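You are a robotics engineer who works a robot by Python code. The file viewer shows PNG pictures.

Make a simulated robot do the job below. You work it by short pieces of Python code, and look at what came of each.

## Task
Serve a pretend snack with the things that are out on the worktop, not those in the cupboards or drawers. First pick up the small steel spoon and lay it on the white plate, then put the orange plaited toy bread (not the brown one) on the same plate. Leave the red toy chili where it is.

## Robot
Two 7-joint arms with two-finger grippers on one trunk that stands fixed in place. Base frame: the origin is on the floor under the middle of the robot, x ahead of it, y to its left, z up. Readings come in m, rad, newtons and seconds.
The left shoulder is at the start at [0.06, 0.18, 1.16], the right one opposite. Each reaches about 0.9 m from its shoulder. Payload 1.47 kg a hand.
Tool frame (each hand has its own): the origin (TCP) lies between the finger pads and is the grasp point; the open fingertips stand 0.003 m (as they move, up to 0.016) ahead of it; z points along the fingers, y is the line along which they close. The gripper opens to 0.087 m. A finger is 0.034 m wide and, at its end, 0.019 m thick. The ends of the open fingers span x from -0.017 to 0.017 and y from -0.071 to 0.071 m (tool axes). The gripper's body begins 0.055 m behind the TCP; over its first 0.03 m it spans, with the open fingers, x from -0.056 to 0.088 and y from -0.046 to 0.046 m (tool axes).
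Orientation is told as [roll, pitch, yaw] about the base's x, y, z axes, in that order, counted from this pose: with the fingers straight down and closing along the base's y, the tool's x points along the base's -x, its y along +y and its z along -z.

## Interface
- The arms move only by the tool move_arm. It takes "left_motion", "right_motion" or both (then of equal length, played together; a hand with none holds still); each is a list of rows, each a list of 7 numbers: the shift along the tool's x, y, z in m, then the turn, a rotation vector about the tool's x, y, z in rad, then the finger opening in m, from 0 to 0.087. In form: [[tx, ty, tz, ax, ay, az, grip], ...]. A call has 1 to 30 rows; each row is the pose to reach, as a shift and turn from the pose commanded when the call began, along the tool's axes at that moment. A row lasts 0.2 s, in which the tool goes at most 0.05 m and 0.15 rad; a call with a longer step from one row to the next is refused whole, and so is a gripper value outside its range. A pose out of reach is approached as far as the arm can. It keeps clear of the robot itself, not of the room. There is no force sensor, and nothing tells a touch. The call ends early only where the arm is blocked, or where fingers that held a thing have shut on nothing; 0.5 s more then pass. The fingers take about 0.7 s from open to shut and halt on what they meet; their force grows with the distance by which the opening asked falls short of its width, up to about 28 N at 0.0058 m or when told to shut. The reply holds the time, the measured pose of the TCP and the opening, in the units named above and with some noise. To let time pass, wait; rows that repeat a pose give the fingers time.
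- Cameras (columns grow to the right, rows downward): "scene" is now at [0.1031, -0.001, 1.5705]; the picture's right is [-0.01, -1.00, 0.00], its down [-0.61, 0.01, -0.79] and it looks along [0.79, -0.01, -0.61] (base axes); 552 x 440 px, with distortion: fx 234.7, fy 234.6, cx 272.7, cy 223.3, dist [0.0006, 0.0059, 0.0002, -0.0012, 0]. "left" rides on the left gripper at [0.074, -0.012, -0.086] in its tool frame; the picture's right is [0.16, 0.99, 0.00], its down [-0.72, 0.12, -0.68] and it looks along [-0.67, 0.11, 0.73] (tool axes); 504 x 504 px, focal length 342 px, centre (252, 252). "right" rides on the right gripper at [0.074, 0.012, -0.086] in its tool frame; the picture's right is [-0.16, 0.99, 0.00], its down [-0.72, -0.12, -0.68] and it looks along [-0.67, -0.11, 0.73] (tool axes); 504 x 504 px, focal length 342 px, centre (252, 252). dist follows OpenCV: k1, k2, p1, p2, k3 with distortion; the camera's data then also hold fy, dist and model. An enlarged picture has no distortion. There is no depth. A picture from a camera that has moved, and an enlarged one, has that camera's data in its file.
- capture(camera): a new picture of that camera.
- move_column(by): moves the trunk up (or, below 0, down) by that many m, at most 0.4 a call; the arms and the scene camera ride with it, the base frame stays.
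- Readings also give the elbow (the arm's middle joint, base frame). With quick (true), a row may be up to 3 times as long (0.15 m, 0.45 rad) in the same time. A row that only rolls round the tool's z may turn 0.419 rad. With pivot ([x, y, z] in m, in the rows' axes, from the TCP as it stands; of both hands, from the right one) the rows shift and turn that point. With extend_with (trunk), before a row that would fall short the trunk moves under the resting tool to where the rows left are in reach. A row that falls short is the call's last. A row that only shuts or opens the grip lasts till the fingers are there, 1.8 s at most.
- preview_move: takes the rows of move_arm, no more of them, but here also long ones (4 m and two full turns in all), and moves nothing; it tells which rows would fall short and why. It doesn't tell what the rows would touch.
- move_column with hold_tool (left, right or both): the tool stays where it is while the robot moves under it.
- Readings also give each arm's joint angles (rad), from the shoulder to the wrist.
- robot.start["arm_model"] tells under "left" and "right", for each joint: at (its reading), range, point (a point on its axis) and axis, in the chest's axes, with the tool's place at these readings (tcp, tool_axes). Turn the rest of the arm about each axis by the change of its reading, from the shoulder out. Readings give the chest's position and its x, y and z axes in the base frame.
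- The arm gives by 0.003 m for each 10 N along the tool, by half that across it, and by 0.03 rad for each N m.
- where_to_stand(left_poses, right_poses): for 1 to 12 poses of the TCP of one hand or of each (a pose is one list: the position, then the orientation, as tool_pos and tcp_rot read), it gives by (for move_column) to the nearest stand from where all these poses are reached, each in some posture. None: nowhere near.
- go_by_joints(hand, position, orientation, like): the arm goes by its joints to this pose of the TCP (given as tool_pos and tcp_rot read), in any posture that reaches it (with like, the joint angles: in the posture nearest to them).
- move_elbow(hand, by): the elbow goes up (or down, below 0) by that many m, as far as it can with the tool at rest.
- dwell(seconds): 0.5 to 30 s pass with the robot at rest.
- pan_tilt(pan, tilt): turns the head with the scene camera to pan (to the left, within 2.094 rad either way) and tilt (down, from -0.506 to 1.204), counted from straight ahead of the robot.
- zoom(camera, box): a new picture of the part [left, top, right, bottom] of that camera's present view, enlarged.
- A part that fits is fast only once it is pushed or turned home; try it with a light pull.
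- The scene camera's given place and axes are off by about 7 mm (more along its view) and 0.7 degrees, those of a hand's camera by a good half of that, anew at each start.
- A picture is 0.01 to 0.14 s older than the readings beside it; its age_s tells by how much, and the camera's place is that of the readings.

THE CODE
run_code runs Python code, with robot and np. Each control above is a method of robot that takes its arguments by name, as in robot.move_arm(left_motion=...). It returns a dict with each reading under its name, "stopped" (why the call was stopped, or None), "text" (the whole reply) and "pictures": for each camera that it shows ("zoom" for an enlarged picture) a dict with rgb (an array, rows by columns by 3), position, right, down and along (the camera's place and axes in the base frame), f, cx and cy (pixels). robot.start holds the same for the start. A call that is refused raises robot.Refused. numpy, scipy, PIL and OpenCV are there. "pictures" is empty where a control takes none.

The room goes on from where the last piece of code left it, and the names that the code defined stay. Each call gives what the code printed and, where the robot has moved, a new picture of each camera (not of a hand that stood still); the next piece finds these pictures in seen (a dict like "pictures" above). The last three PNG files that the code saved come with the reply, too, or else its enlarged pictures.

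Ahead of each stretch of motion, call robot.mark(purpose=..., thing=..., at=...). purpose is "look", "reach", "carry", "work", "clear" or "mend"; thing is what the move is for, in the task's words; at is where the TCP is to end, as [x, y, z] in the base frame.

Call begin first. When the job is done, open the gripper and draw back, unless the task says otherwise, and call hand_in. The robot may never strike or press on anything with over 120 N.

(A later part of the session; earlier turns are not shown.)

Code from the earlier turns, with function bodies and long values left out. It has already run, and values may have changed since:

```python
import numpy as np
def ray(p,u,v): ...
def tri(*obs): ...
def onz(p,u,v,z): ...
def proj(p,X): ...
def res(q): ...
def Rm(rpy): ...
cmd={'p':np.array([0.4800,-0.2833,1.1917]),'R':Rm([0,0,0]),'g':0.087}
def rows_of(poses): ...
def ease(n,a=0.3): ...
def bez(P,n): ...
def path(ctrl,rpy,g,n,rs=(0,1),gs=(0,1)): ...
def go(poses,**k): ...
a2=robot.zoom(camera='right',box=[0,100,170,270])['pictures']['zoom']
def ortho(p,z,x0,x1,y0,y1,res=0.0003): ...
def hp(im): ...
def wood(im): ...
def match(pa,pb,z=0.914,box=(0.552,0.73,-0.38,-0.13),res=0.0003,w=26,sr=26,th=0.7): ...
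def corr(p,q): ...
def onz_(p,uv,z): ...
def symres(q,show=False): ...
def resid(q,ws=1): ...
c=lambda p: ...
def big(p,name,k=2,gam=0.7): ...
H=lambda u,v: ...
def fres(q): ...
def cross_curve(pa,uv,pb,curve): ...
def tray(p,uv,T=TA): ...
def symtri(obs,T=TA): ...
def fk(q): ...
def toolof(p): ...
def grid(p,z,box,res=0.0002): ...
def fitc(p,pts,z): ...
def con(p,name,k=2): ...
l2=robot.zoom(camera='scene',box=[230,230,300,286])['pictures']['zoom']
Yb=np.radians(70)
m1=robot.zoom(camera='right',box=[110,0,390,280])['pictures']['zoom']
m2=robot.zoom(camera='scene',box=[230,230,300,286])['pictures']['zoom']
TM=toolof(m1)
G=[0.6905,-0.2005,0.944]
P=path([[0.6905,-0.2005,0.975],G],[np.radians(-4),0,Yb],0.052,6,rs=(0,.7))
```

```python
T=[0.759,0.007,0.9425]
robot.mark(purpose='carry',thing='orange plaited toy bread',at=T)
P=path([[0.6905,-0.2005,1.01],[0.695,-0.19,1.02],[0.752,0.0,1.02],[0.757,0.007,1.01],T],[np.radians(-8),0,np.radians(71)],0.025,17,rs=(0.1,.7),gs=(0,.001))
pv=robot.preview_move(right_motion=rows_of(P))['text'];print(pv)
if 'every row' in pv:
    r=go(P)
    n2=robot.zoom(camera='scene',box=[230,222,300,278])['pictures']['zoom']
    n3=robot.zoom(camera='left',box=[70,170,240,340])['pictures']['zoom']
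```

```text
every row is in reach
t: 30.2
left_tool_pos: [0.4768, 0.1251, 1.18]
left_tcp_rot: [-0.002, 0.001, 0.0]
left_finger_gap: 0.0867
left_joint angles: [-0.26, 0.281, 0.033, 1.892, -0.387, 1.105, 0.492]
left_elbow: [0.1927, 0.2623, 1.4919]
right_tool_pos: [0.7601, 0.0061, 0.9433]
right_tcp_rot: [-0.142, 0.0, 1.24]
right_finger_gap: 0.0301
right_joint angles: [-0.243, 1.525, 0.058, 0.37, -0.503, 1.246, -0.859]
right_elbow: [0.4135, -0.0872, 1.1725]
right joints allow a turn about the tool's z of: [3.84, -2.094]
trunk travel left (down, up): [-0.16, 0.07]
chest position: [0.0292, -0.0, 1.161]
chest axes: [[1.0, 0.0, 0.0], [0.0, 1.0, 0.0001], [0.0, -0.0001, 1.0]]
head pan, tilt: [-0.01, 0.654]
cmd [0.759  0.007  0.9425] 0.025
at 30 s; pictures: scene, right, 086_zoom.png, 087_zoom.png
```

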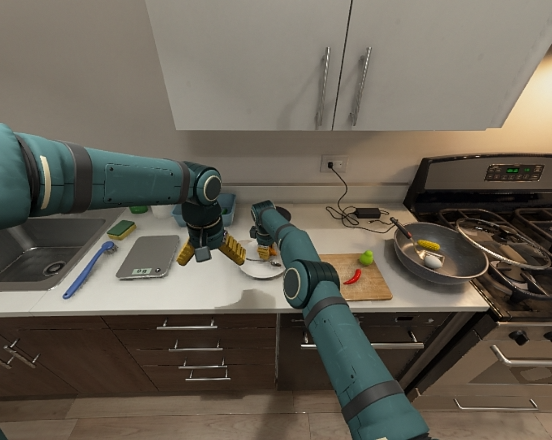

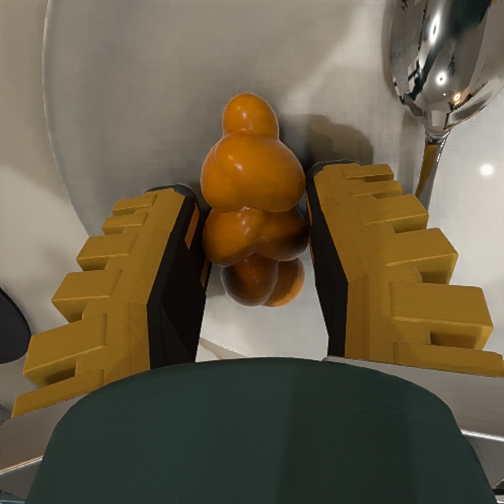

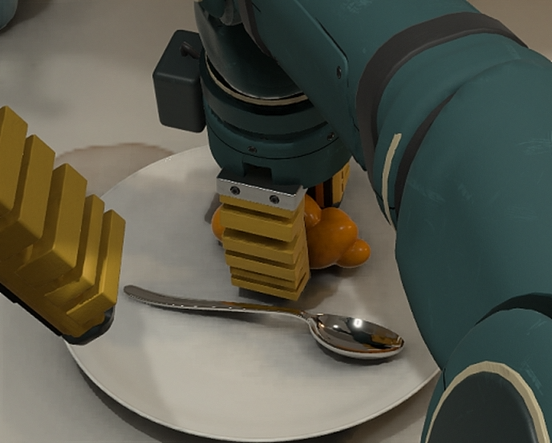

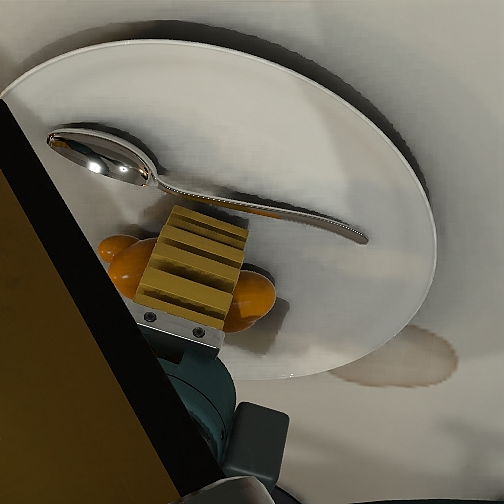

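```python
E=[0.65,-0.15,1.10]
robot.mark(purpose='clear',thing='orange plaited toy bread',at=E)
g0=cmd['g'];cmd['g']=0.042
P=[(cmd['p'].copy(),cmd['R'],0.042)]+path([[0.755,0.008,1.02],[0.745,0.005,1.08],E],[0,0,np.radians(65)],0.087,11,rs=(0.2,1),gs=(0.35,1))
cmd['g']=g0
pv=robot.preview_move(right_motion=rows_of(P))['text'];print(pv)
if 'every row' in pv:
    r=go(P)
    o1=robot.zoom(camera='scene',box=[230,230,300,286])['pictures']['zoom']
    o2=robot.zoom(camera='scene',box=[290,225,410,321])['pictures']['zoom']
    o3=robot.zoom(camera='scene',box=[380,205,500,301])['pictures']['zoom']
```

```text
every row is in reach
t: 33.5
left_tool_pos: [0.4768, 0.125, 1.18]
left_tcp_rot: [-0.002, 0.001, 0.0]
left_finger_gap: 0.0867
left_joint angles: [-0.258, 0.281, 0.033, 1.892, -0.387, 1.105, 0.49]
left_elbow: [0.1927, 0.2623, 1.4919]
right_tool_pos: [0.6503, -0.1488, 1.1013]
right_tcp_rot: [0.0, 0.004, 1.135]
right_finger_gap: 0.0859
right_joint angles: [-0.07, 0.771, 0.098, 1.283, -0.454, 1.182, -0.799]
right_elbow: [0.3365, -0.2362, 1.3886]
right joints allow a turn about the tool's z of: [4.538, -2.443]
trunk travel left (down, up): [-0.16, 0.07]
chest position: [0.0291, -0.0001, 1.1611]
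chest axes: [[1.0, 0.0, 0.0], [0.0, 1.0, 0.0002], [0.0, -0.0002, 1.0]]
head pan, tilt: [-0.01, 0.654]
cmd [ 0.65 -0.15  1.1 ] 0.087
at 33 s; pictures: scene, right, 091_zoom.png, 092_zoom.png, 093_zoom.png
```

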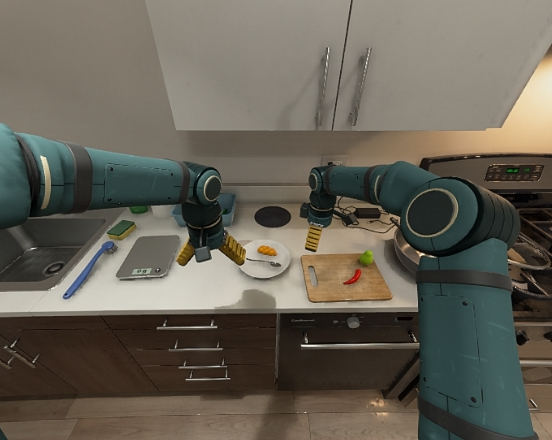

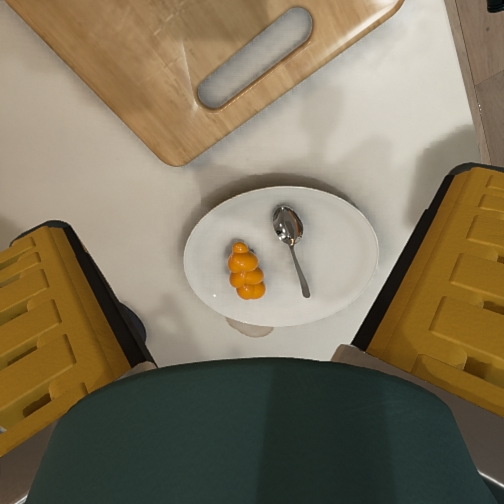

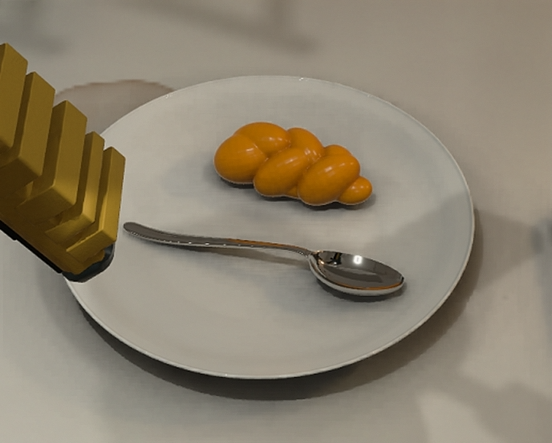

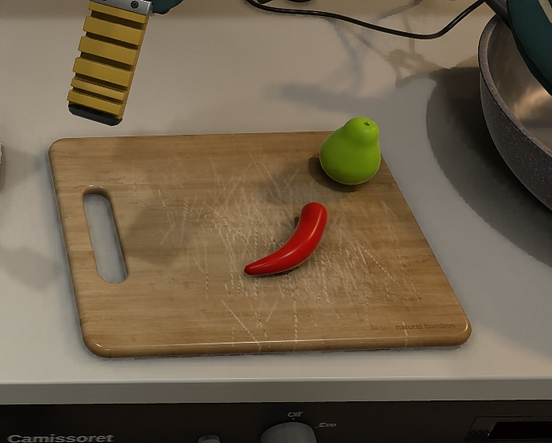

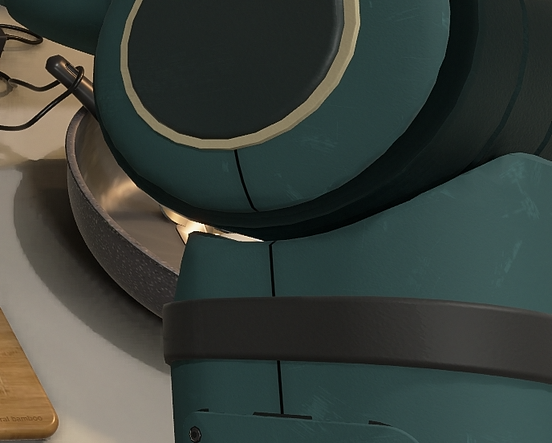

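Request:
hand_in()

```text
Handed in.
```

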